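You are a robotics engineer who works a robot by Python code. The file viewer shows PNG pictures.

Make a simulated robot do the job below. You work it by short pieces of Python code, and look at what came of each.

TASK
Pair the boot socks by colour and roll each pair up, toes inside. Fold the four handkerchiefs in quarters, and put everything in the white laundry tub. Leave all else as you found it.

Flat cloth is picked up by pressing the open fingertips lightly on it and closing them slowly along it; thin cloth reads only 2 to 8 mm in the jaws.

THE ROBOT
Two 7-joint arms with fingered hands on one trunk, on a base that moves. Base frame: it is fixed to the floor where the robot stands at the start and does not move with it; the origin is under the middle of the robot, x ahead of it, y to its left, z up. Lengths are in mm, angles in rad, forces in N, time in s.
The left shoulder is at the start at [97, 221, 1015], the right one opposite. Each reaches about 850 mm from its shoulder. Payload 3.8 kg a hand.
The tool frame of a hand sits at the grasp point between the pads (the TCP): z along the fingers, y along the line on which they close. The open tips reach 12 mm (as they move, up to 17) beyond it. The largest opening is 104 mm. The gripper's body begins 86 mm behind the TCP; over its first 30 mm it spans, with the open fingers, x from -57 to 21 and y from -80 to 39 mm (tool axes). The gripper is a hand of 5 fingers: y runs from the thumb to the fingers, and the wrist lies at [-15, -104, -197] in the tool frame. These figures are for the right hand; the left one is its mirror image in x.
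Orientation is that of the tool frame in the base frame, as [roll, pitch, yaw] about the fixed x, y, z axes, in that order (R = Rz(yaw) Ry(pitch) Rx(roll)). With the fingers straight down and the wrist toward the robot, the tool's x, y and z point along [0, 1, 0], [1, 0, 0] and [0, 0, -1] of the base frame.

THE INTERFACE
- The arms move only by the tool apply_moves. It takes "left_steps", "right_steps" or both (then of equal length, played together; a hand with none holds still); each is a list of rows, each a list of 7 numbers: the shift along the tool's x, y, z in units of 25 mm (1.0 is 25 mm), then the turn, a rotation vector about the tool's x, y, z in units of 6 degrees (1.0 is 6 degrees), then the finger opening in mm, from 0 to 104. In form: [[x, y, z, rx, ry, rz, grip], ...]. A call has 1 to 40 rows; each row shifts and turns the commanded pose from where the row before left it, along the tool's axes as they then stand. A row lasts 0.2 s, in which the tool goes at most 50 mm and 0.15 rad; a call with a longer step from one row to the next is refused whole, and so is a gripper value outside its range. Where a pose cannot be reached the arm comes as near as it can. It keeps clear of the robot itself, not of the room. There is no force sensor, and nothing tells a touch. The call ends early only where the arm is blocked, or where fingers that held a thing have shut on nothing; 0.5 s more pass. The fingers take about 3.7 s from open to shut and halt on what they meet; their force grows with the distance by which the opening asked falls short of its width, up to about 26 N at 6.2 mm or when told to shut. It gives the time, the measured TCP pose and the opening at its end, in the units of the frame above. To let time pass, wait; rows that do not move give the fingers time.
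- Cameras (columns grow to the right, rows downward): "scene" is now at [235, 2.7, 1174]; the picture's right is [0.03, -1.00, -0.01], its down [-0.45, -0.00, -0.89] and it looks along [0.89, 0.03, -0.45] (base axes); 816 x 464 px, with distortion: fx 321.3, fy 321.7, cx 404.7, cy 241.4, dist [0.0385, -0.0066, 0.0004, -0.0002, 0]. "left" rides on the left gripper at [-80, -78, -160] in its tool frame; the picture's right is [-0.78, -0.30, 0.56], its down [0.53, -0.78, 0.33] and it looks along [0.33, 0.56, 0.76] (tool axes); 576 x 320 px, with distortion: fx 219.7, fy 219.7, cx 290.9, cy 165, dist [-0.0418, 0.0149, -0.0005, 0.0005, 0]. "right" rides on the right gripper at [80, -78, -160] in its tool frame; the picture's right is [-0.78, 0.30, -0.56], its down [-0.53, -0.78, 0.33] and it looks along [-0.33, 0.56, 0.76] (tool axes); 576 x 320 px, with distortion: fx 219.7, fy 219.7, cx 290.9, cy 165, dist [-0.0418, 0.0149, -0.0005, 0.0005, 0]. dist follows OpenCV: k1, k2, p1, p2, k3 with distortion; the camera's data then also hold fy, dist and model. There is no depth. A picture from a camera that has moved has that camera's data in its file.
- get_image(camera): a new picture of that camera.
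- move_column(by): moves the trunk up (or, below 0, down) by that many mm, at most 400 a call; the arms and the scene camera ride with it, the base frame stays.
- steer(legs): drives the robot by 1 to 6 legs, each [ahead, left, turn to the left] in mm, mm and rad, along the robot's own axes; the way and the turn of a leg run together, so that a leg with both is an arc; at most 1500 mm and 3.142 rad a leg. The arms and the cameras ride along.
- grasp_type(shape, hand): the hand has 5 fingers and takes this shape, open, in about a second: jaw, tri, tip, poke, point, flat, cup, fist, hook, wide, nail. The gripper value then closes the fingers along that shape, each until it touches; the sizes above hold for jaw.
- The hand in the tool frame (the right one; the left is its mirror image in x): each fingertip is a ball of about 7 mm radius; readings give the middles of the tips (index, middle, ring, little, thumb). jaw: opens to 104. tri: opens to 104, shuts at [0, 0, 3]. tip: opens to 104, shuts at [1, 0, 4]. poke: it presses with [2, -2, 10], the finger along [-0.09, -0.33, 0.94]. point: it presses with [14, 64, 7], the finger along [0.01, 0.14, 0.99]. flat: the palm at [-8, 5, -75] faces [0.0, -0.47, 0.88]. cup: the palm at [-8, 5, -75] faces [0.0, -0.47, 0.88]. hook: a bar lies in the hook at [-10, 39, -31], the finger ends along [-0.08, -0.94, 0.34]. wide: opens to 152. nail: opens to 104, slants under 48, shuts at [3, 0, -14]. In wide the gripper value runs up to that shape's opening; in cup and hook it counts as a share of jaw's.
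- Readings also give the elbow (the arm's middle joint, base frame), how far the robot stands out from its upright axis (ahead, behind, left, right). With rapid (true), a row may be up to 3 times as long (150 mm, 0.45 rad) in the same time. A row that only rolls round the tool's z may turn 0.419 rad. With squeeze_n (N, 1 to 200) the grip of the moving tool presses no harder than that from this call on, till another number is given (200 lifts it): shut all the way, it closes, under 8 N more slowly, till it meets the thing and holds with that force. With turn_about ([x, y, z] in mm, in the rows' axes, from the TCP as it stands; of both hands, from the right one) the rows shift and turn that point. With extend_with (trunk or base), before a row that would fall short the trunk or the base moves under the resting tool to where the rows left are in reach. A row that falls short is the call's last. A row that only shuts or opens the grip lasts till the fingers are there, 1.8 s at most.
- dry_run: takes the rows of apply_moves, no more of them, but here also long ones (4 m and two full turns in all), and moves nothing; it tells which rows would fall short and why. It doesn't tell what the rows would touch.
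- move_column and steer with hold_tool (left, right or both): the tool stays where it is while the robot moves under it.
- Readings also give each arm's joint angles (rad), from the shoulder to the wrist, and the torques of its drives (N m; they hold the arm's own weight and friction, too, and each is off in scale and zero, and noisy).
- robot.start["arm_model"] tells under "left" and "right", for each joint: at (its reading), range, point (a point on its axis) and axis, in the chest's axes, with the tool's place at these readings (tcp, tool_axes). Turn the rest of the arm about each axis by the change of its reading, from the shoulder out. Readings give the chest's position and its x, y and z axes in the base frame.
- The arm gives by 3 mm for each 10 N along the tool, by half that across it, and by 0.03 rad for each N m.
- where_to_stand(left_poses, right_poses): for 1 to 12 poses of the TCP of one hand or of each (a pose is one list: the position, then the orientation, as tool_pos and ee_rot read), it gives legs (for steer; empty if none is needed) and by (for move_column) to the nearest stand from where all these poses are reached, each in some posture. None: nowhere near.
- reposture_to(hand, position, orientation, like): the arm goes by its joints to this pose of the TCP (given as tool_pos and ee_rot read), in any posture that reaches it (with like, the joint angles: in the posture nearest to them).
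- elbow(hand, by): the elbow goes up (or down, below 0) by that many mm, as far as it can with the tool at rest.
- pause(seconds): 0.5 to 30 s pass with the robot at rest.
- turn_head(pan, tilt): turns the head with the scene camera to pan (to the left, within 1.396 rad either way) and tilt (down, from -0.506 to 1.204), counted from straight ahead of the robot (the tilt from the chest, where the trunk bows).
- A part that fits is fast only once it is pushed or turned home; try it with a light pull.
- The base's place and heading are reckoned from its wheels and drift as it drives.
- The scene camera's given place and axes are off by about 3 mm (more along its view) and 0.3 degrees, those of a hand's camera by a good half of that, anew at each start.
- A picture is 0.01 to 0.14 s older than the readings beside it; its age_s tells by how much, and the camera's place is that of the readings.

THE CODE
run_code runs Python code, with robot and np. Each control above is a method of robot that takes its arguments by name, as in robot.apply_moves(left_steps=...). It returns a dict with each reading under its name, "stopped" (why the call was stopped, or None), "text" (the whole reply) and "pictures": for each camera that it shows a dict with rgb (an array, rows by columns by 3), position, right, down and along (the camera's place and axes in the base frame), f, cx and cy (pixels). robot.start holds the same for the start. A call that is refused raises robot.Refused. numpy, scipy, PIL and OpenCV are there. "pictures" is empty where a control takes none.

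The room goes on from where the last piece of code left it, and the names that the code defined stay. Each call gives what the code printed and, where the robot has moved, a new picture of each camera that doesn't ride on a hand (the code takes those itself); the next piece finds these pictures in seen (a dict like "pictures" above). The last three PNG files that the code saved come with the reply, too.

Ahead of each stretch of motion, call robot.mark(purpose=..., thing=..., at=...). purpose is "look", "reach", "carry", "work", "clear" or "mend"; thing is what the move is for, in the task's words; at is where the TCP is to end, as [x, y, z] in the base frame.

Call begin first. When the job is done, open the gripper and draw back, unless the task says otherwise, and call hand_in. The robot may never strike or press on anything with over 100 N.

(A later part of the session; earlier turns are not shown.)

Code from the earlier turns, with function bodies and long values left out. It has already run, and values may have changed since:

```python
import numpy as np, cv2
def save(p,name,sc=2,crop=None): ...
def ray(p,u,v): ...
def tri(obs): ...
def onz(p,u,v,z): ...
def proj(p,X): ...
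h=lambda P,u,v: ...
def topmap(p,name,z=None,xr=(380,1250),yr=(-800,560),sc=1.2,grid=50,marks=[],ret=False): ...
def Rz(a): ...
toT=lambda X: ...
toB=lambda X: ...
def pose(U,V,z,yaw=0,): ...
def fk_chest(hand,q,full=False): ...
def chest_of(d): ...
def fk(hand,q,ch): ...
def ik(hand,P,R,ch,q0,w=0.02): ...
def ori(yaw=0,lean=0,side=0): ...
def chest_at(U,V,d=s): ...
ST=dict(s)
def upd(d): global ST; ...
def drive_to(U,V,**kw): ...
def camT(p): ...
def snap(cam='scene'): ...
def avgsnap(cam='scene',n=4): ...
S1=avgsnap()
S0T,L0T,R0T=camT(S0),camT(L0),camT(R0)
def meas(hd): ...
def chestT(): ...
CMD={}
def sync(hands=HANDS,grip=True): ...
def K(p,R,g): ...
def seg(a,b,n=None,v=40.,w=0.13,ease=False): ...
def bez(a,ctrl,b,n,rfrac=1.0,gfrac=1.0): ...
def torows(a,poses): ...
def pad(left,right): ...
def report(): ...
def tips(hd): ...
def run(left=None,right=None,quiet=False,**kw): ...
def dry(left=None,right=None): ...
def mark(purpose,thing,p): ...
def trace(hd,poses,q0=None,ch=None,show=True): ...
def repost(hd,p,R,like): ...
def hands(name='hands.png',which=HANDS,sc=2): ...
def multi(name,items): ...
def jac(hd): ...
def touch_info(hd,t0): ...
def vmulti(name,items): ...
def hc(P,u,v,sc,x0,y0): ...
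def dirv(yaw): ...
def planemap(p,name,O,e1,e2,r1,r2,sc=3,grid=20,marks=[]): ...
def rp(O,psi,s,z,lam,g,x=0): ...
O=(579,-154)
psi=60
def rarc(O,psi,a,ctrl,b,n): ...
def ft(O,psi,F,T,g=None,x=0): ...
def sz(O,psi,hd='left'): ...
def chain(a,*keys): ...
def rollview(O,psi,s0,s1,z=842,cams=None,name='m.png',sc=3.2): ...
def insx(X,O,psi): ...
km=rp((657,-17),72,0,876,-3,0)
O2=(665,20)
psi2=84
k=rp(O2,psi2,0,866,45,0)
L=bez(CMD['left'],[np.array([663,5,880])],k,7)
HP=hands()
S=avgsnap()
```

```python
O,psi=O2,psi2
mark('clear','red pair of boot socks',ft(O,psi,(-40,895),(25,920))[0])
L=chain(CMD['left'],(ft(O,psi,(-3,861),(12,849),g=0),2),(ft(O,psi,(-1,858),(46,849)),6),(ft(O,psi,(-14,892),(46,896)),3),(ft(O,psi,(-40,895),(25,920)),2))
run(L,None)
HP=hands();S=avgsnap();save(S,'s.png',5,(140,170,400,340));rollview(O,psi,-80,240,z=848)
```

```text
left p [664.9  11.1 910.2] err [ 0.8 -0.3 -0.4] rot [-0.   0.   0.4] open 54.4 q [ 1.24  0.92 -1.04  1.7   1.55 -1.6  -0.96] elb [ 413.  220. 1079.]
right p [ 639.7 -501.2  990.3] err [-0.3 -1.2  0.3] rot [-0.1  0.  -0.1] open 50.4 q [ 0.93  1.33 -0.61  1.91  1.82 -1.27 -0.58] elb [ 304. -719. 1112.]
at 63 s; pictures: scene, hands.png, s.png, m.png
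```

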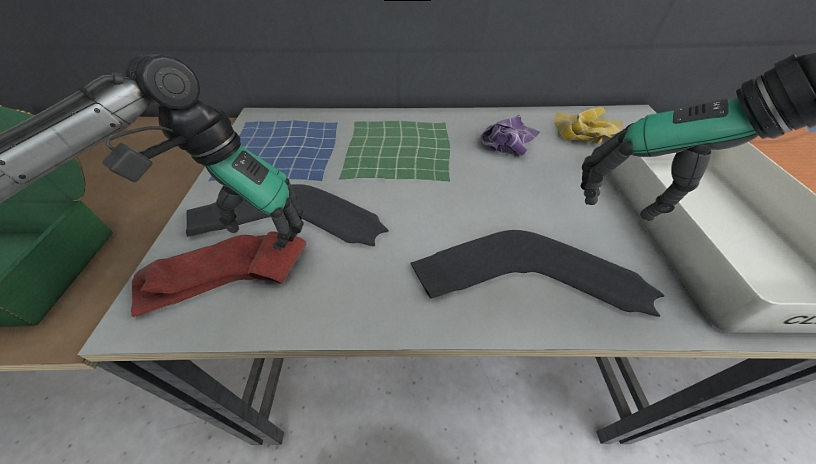

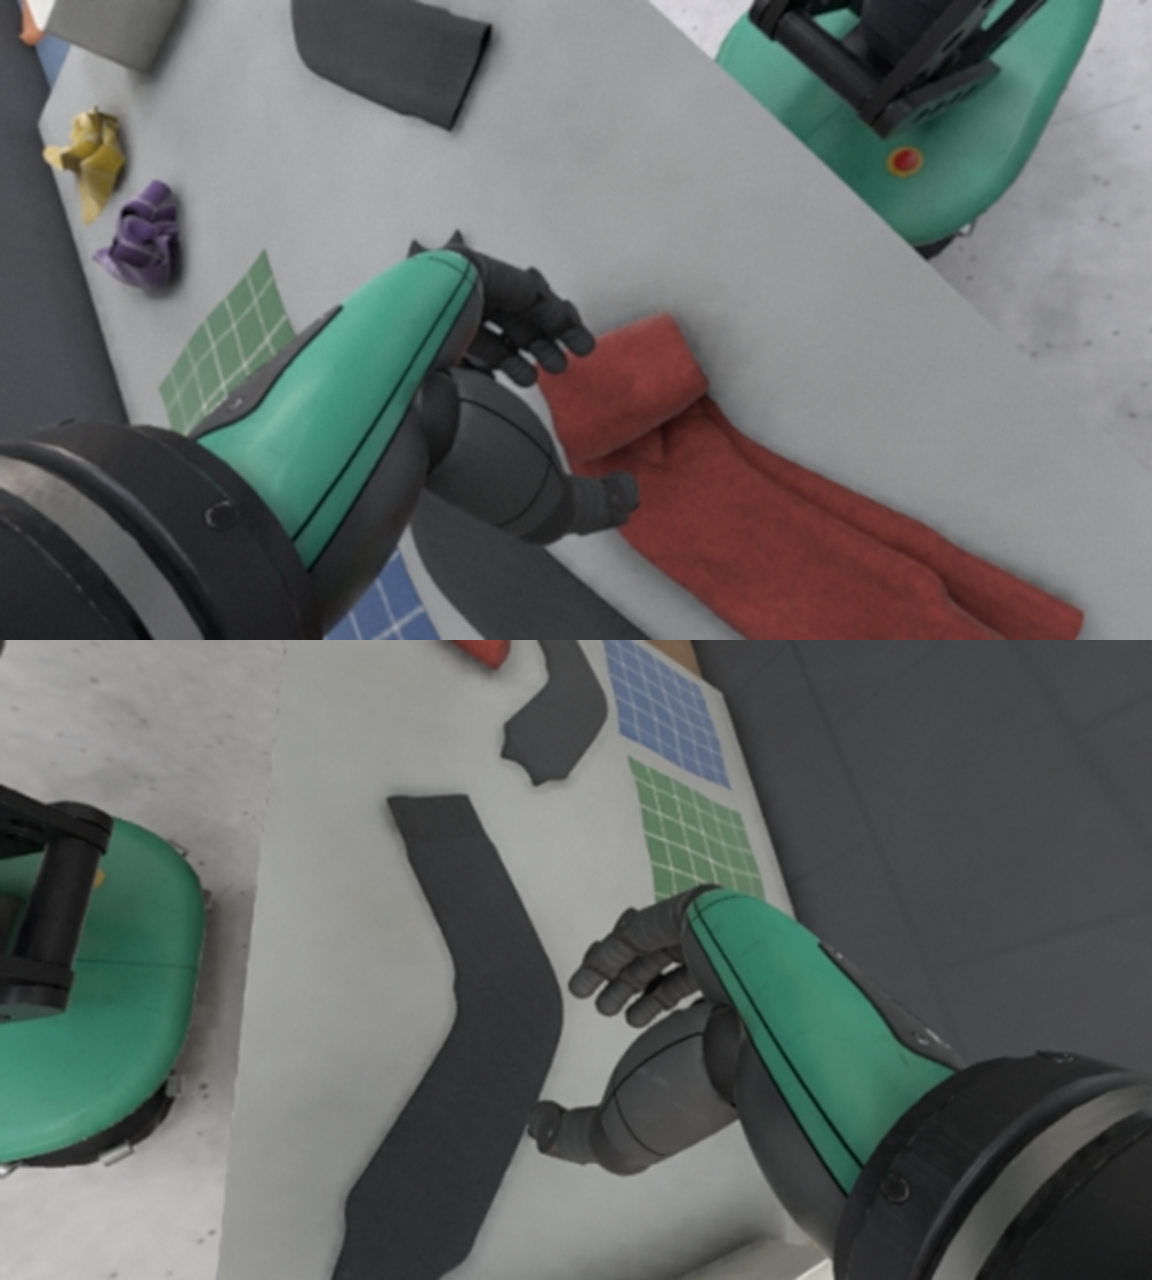

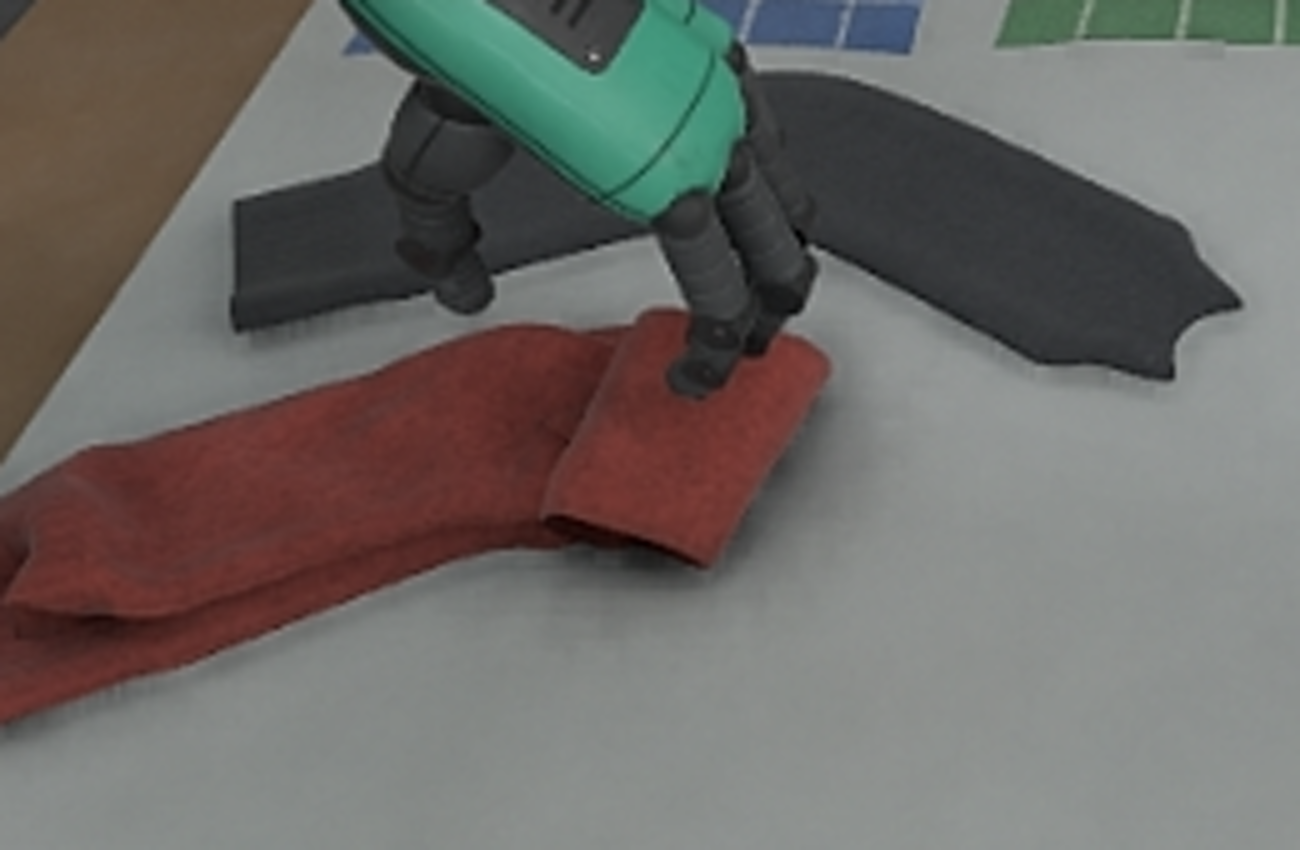

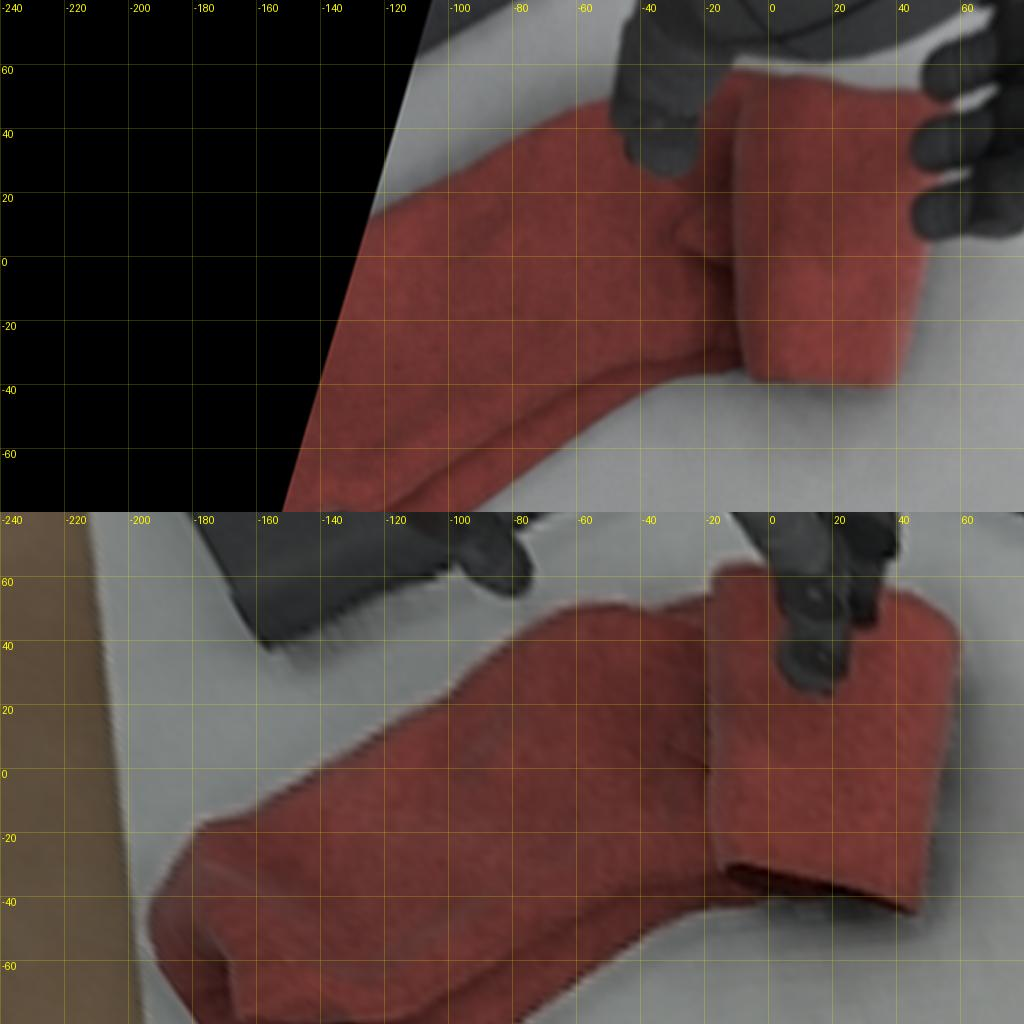

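```python
k=ft(O,psi,(-33,837),(-15,860),g=0,x=3)
mark('work','red pair of boot socks',k[0])
L=chain(CMD['left'],(ft(O,psi,(-68,852),(-4,900),x=3),3),(ft(O,psi,(-62,837),(-6,882),x=3),2),(ft(O,psi,(-37,837),(-12,865),x=3),7),(k,3))+[k]
run(L,None,squeeze_n=8)
print(ST['left_fingertips'],sz(O,psi))
HP=hands();S=avgsnap();save(S,'s.png',5,(140,170,400,340));save(HP['left'],'b.png',6,(240,130,440,290))
```

```text
left p [666.1  -9.3 852.9] err [ 0.9 -2.6  2.4] rot [-0.3 -0.3 -0.2] open 13.3 q [ 1.32  0.65 -1.36  1.66  1.1  -1.76 -0.72] elb [ 464.  157. 1066.]
right p [ 639.1 -501.3  990.5] err [-0.9 -1.3  0.5] rot [-0.1 -0.1 -0.1] open 50.4 q [ 0.93  1.33 -0.61  1.91  1.82 -1.27 -0.58] elb [ 304. -719. 1111.]
[[-6.2, 10.8, 3.2], [10.6, 8.0, 0.7], [27.9, 9.0, 0.7], [41.6, 11.2, -11.2], [-0.8, -8.1, 1.0]] [[-33.2, 842.4], [-33.5, 846.3], [-23.2, 858.6]]
at 67 s; pictures: scene, hands.png, s.png, b.png
```

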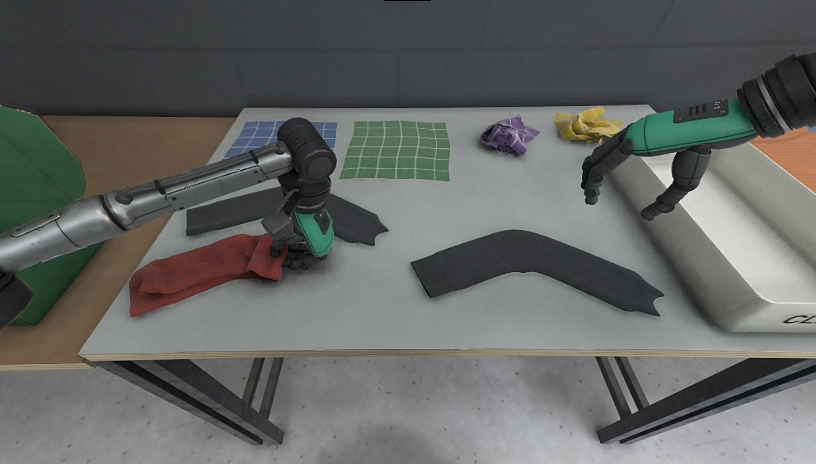

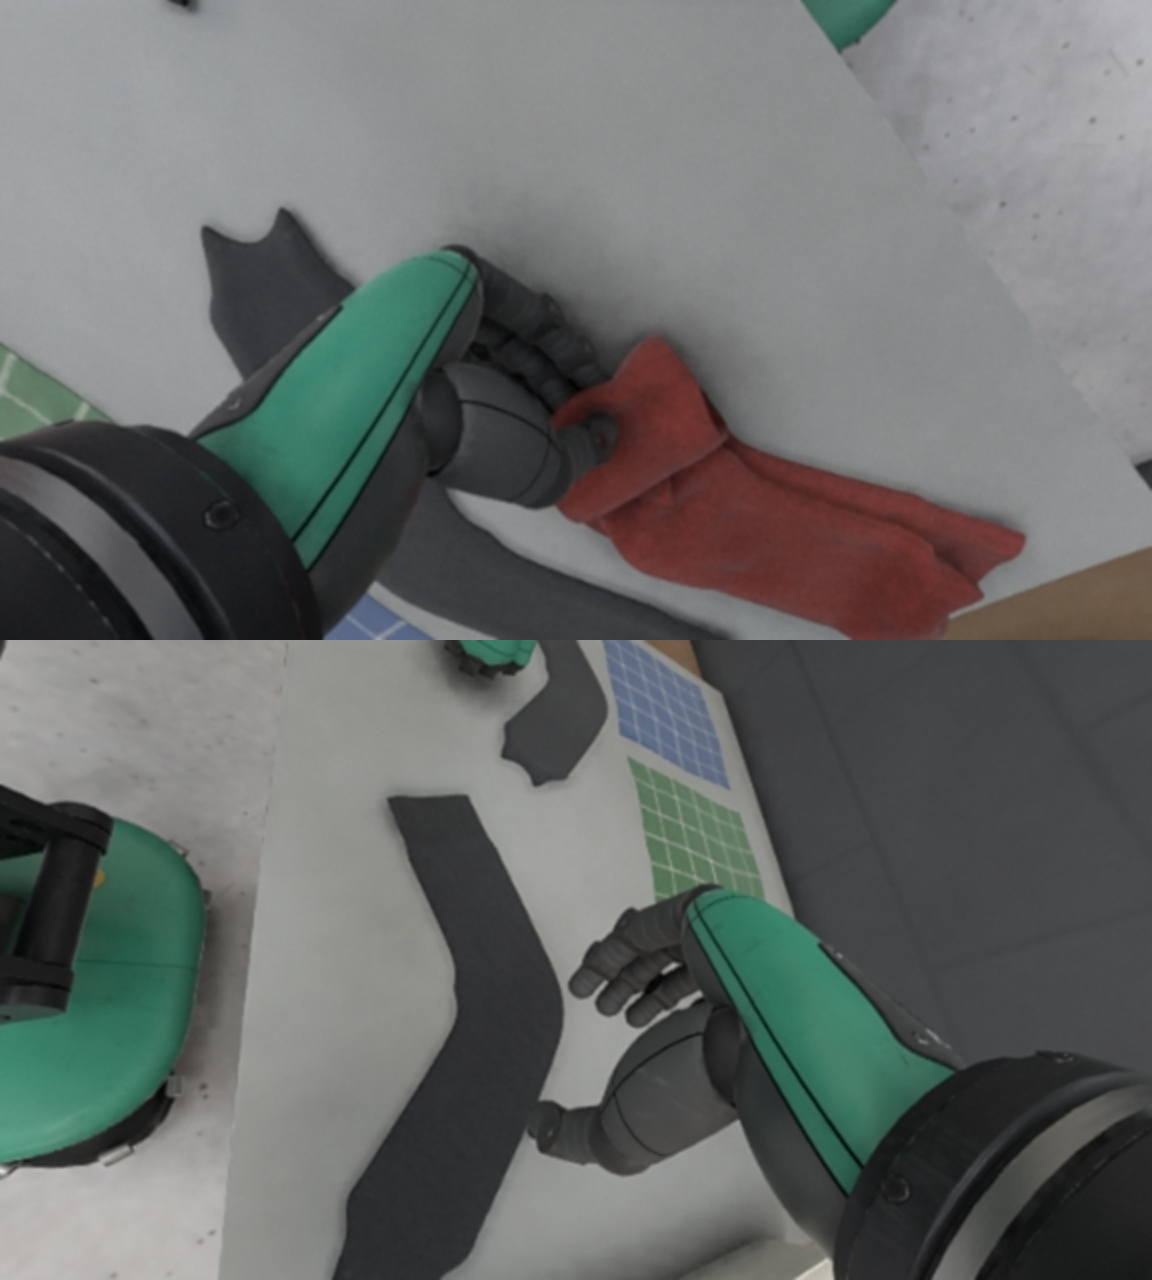

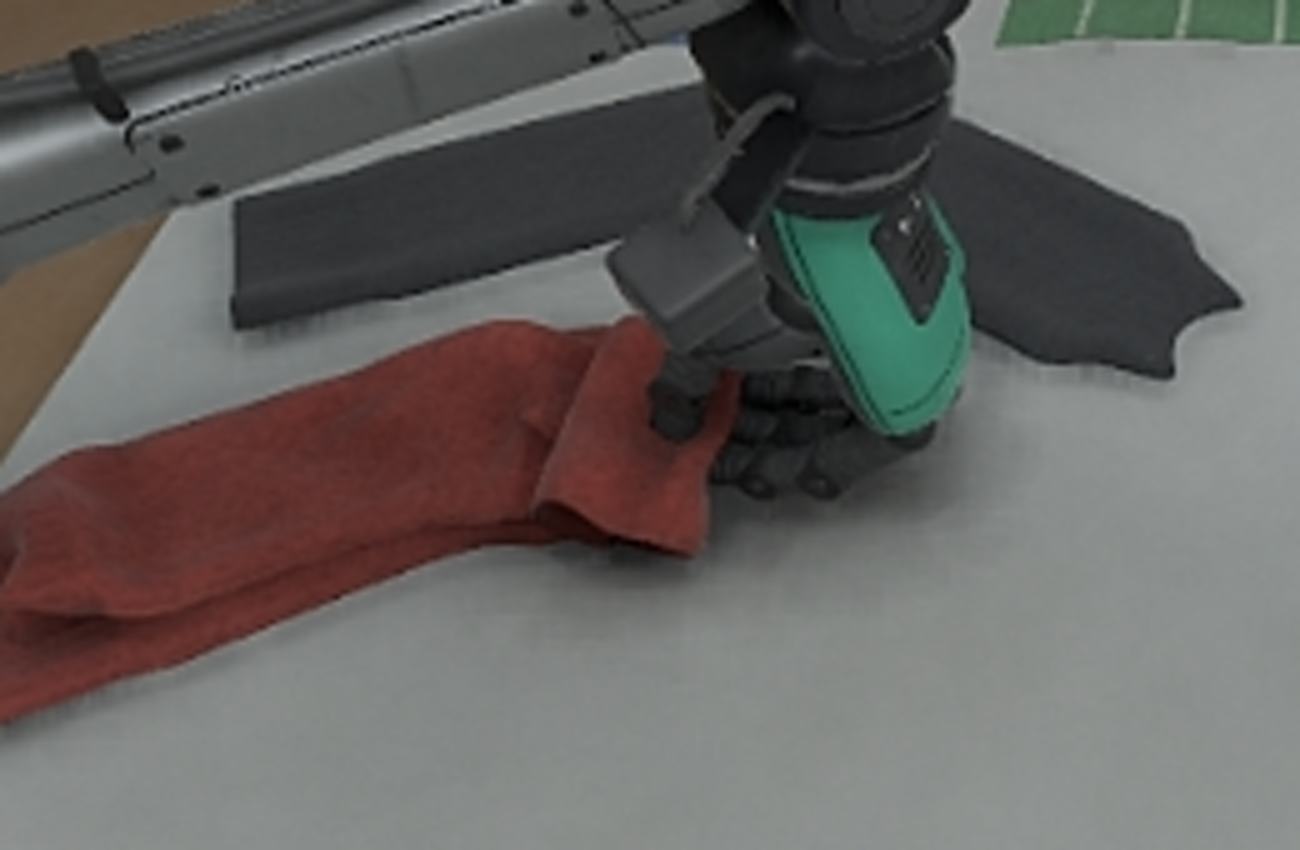

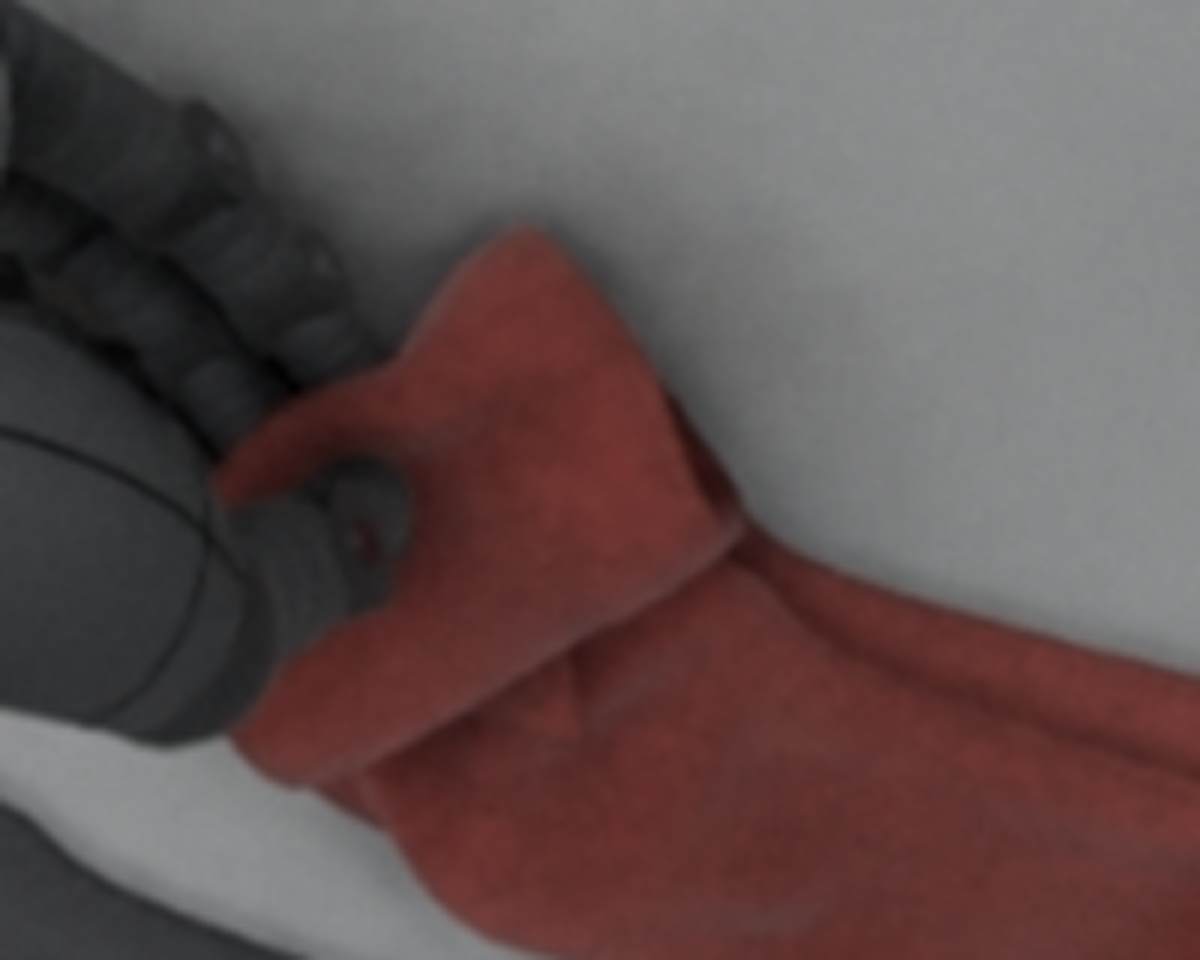

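```python
O2=(652,86);psi2=108
k=rp(O2,psi2,0,872,42,0)
mark('work','red pair of boot socks',k[0])
L=bez(CMD['left'],[np.array([668,4,895]),np.array([660,62,902])],k,13)
dry(L);run(L,None)
print(sz(O2,psi2))
HP=hands();S=avgsnap();save(S,'s.png',5,(100,170,360,340));save(HP['left'],'b.png',6,(240,130,440,290))
```

```text
every row is in reach
left fingertips at the last pose, as now bent (base frame): [[620.0, 207.0, 877.0], [634.0, 218.0, 877.0], [648.0, 227.0, 877.0], [657.0, 239.0, 888.0], [617.0, 223.0, 865.0]]
left p [652.   86.4 871.1] err [ 0.   0.4 -0.9] rot [ 0.3 -0.2  0.2] open 11.9 q [ 0.48  1.25 -0.65  1.41  2.79 -1.17 -1.84] elb [ 291.  274. 1059.]
right p [ 639.4 -501.   990.6] err [-0.6 -1.   0.6] rot [-0.1 -0.1 -0.1] open 50.4 q [ 0.93  1.34 -0.61  1.91  1.82 -1.27 -0.58] elb [ 304. -719. 1111.]
[[-9.8, 875.9], [-10.4, 876.6], [4.9, 865.8]]
at 70 s; pictures: scene, hands.png, s.png, b.png
```

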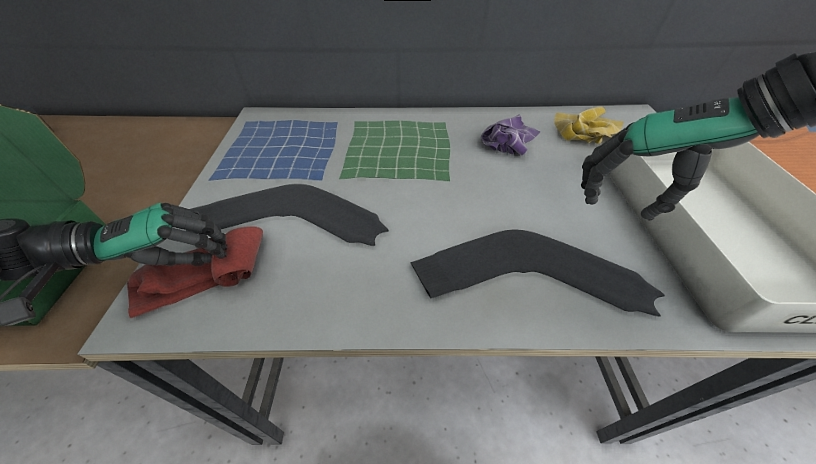

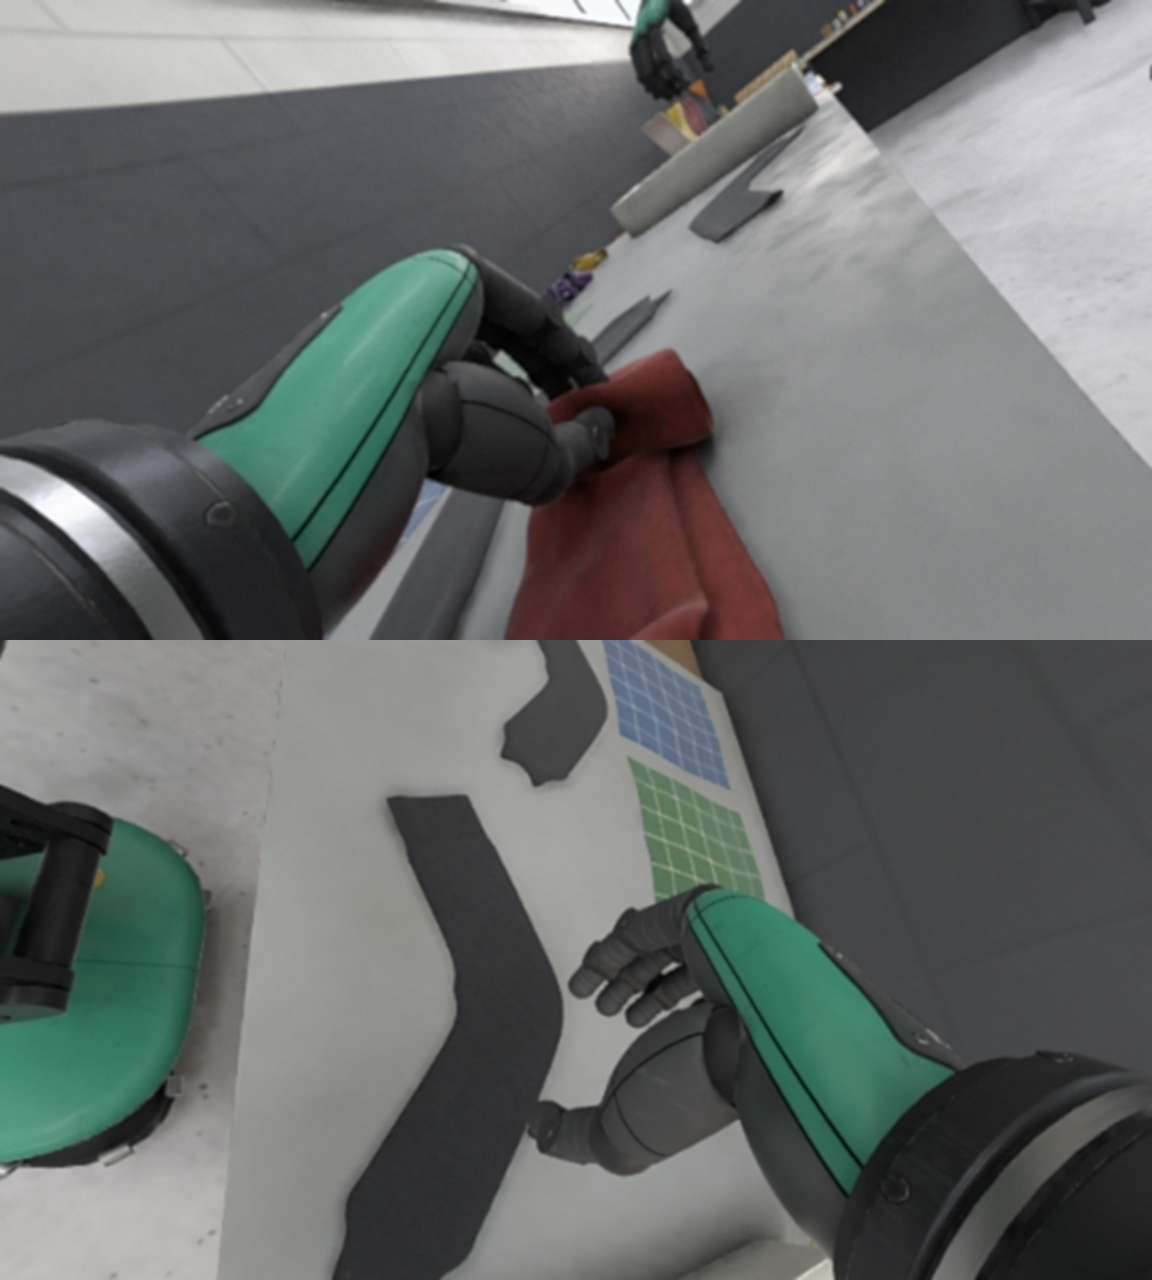

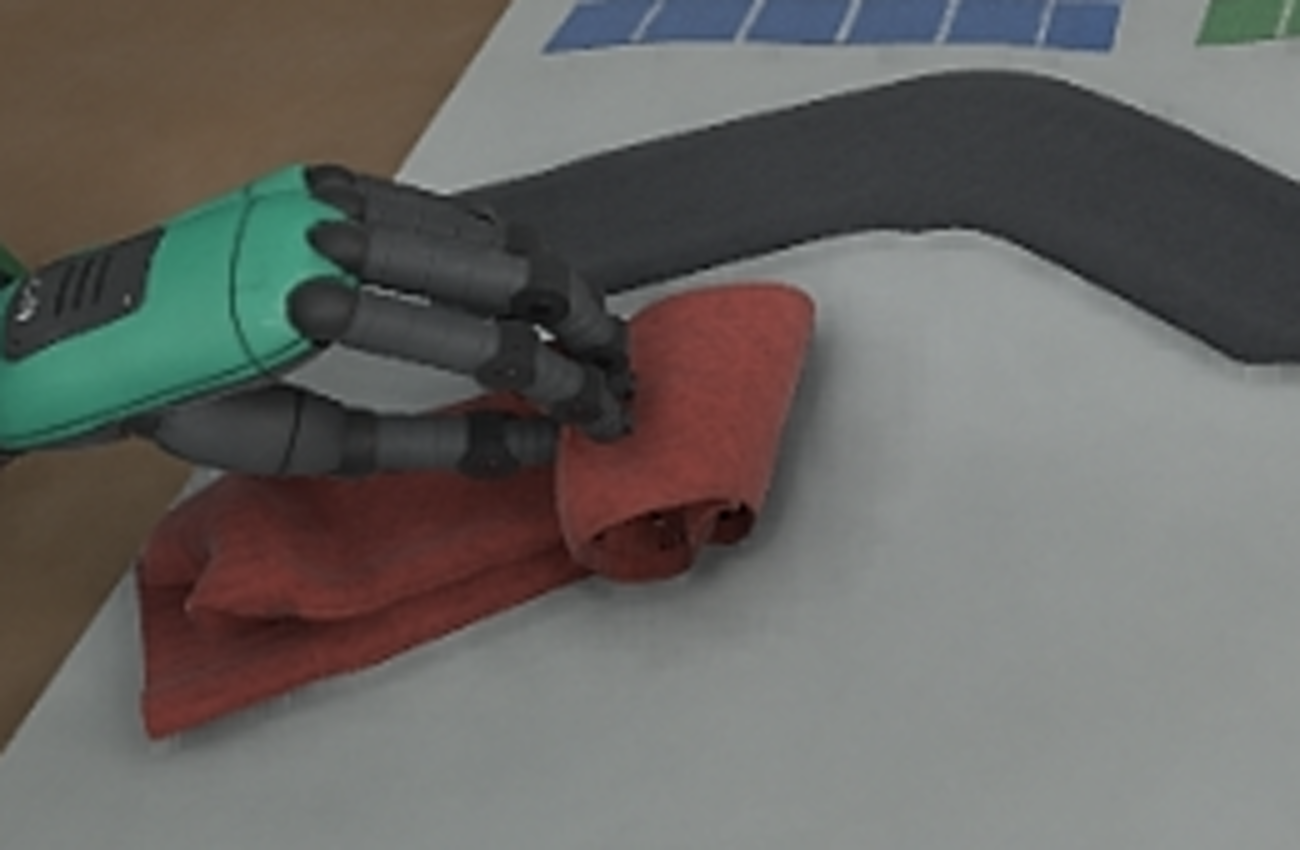

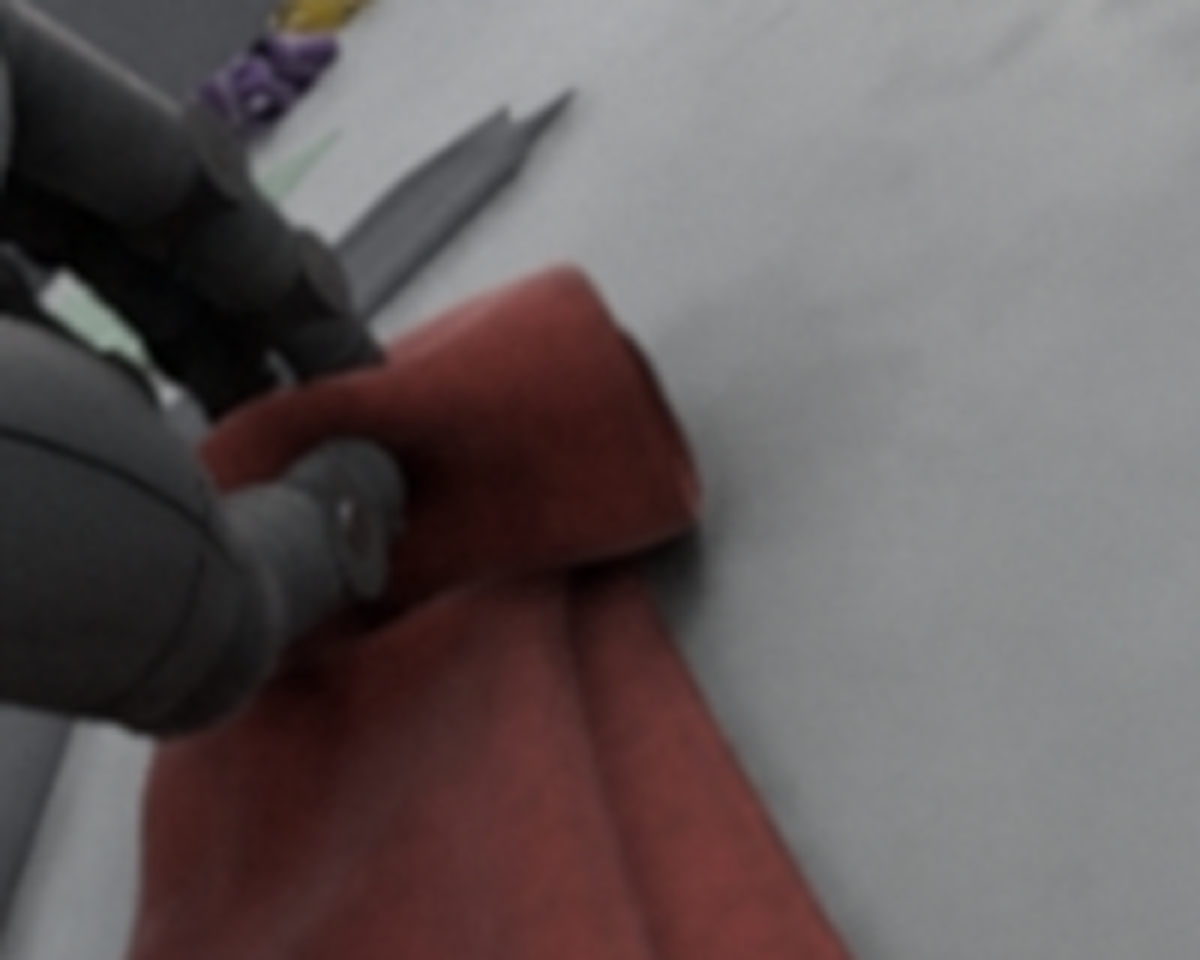

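```python
O,psi=O2,psi2
mark('clear','red pair of boot socks',ft(O,psi,(-45,905),(25,930))[0])
L=chain(CMD['left'],(ft(O,psi,(1,866),(16,854),g=0),2),(ft(O,psi,(3,864),(50,853)),6),(ft(O,psi,(-10,900),(50,904)),3),(ft(O,psi,(-45,905),(25,930)),2))
run(L,None)
HP=hands();S=avgsnap();save(S,'s.png',5,(100,170,360,340));rollview(O,psi,-100,200,z=850)
print(tri([h(S0T,45,848),h(S1,72,647)]))
for z in(850,880,910,950):print(z,[onz(*h(S1,u,v),z).round()[:2] for u,v in[(224,464),(168,390),(155,320),(75,228)]])
```

```text
left p [656.3  75.8 920.6] err [ 0.9  0.4 -0. ] rot [0.2 0.2 0.4] open 58.7 q [ 1.05  1.07 -0.79  1.75  1.5  -1.58 -0.7 ] elb [ 370.  248. 1073.]
right p [ 639.9 -501.   990.4] err [-0.1 -1.   0.4] rot [-0.1  0.  -0.1] open 50.4 q [ 0.94  1.34 -0.61  1.92  1.82 -1.27 -0.57] elb [ 304. -719. 1111.]
(array([576.97460093, 368.65720071, 796.76614654]), [0.1, 0.1])
850 [array([726., 304.]), array([827., 415.]), array([944., 502.]), array([1144.,  727.])]
880 [array([698., 268.]), array([792., 371.]), array([901., 452.]), array([1087.,  662.])]
910 [array([670., 232.]), array([757., 327.]), array([858., 402.]), array([1030.,  597.])]
950 [array([633., 184.]), array([710., 269.]), array([801., 336.]), array([954., 509.])]
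at 73 s; pictures: scene, hands.png, s.png, m.png
```

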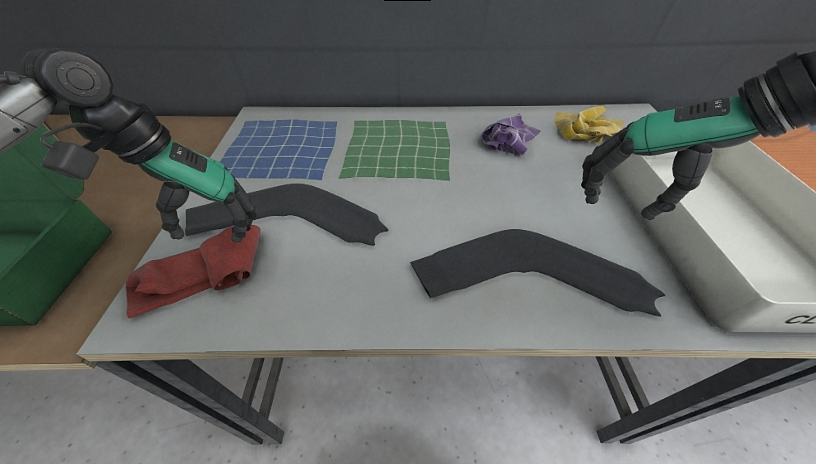

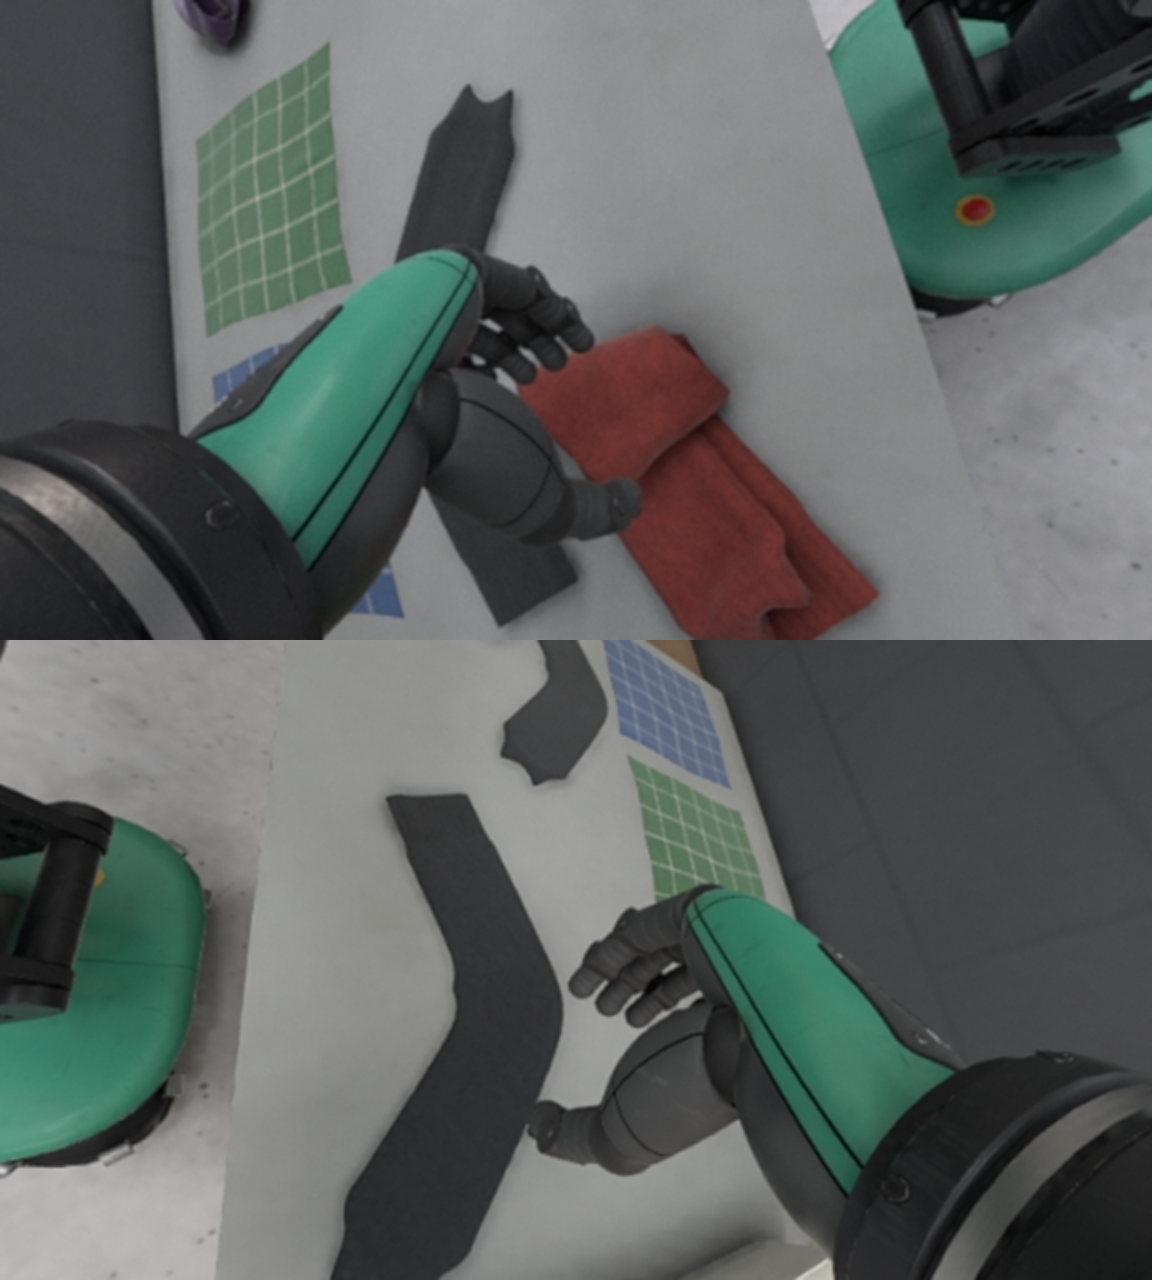

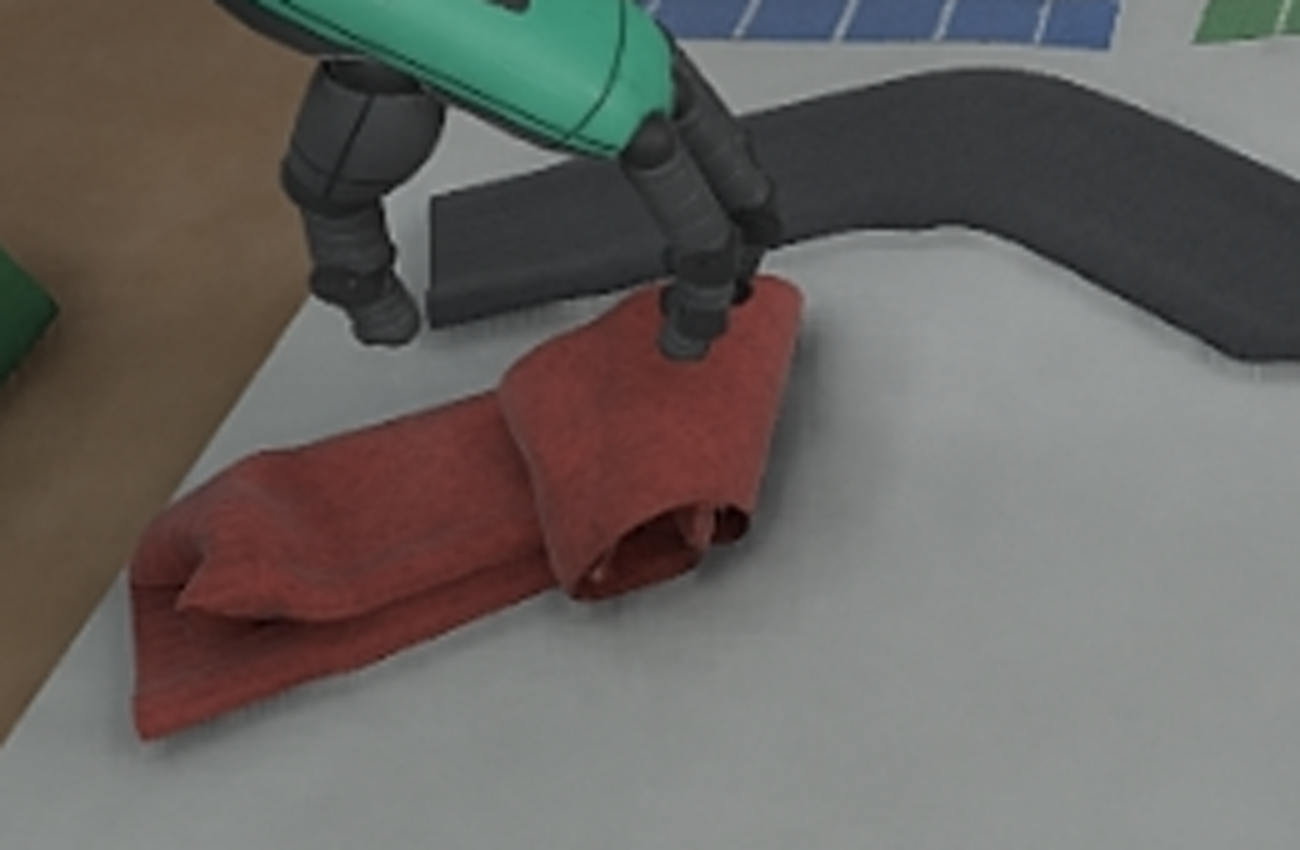

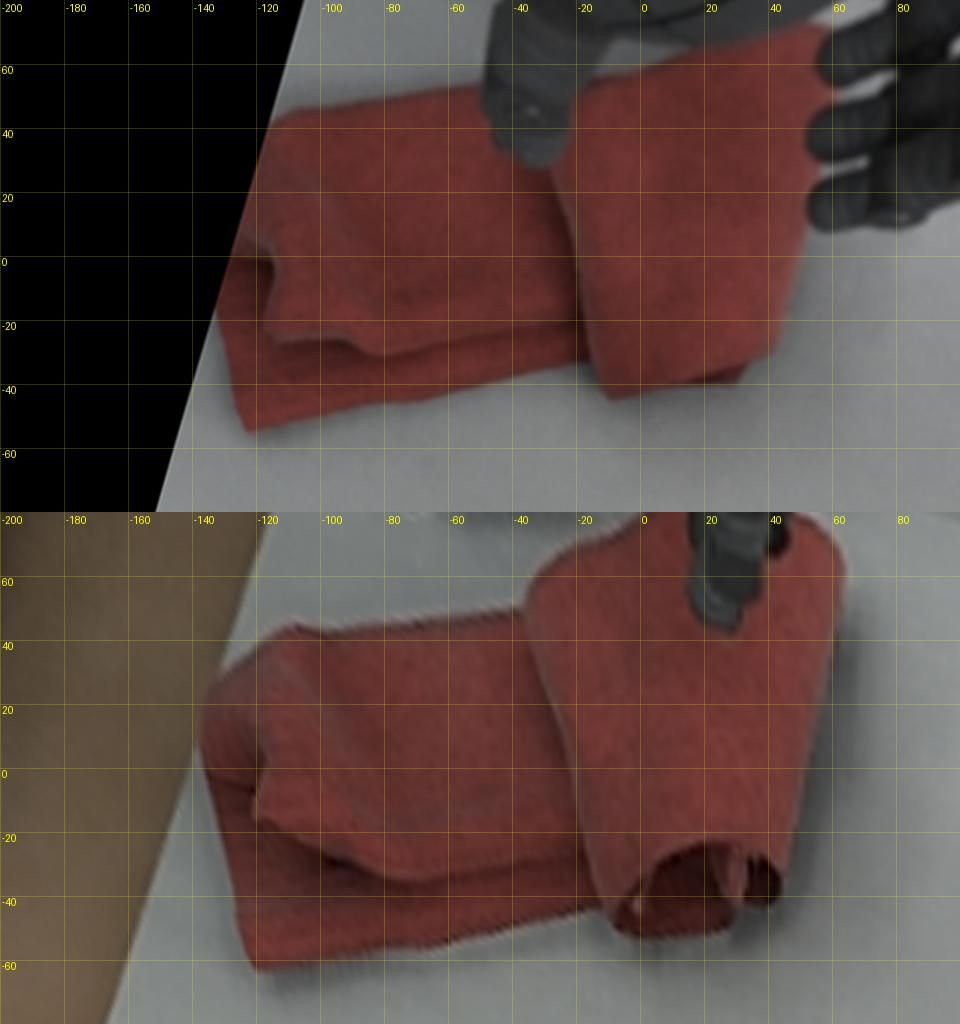

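```python
k=ft(O,psi,(-33,839),(-13,861),g=0,x=8)
mark('work','red pair of boot socks',k[0])
L=chain(CMD['left'],(ft(O,psi,(-72,854),(0,908),x=8),3),(ft(O,psi,(-66,838),(2,890),x=8),2),(ft(O,psi,(-38,839),(-6,869),x=8),7),(k,3))+[k]
run(L,None,squeeze_n=8)
print(ST['left_fingertips'],sz(O,psi))
HP=hands();S=avgsnap();save(S,'s.png',5,(100,170,360,340));save(HP['left'],'b.png',6,(240,130,440,290))
```

```text
left p [668.4  62.7 854. ] err [ 0.9 -1.5  1.8] rot [-0.3 -0.5  0.1] open 19.8 q [ 1.19  0.77 -1.11  1.56  1.1  -1.79 -0.57] elb [ 436.  186. 1050.]
right p [ 639.2 -501.2  990.4] err [-0.8 -1.2  0.4] rot [-0.1  0.  -0.1] open 50.4 q [ 0.94  1.34 -0.61  1.92  1.82 -1.27 -0.57] elb [ 304. -719. 1111.]
[[-5.6, 15.0, 2.7], [10.9, 13.4, 2.0], [27.9, 13.2, 1.1], [42.4, 14.5, -11.4], [-0.3, -12.3, 0.6]] [[-35.4, 841.1], [-34.8, 842.9], [-18.4, 862.6]]
at 77 s; pictures: scene, hands.png, s.png, b.png
```

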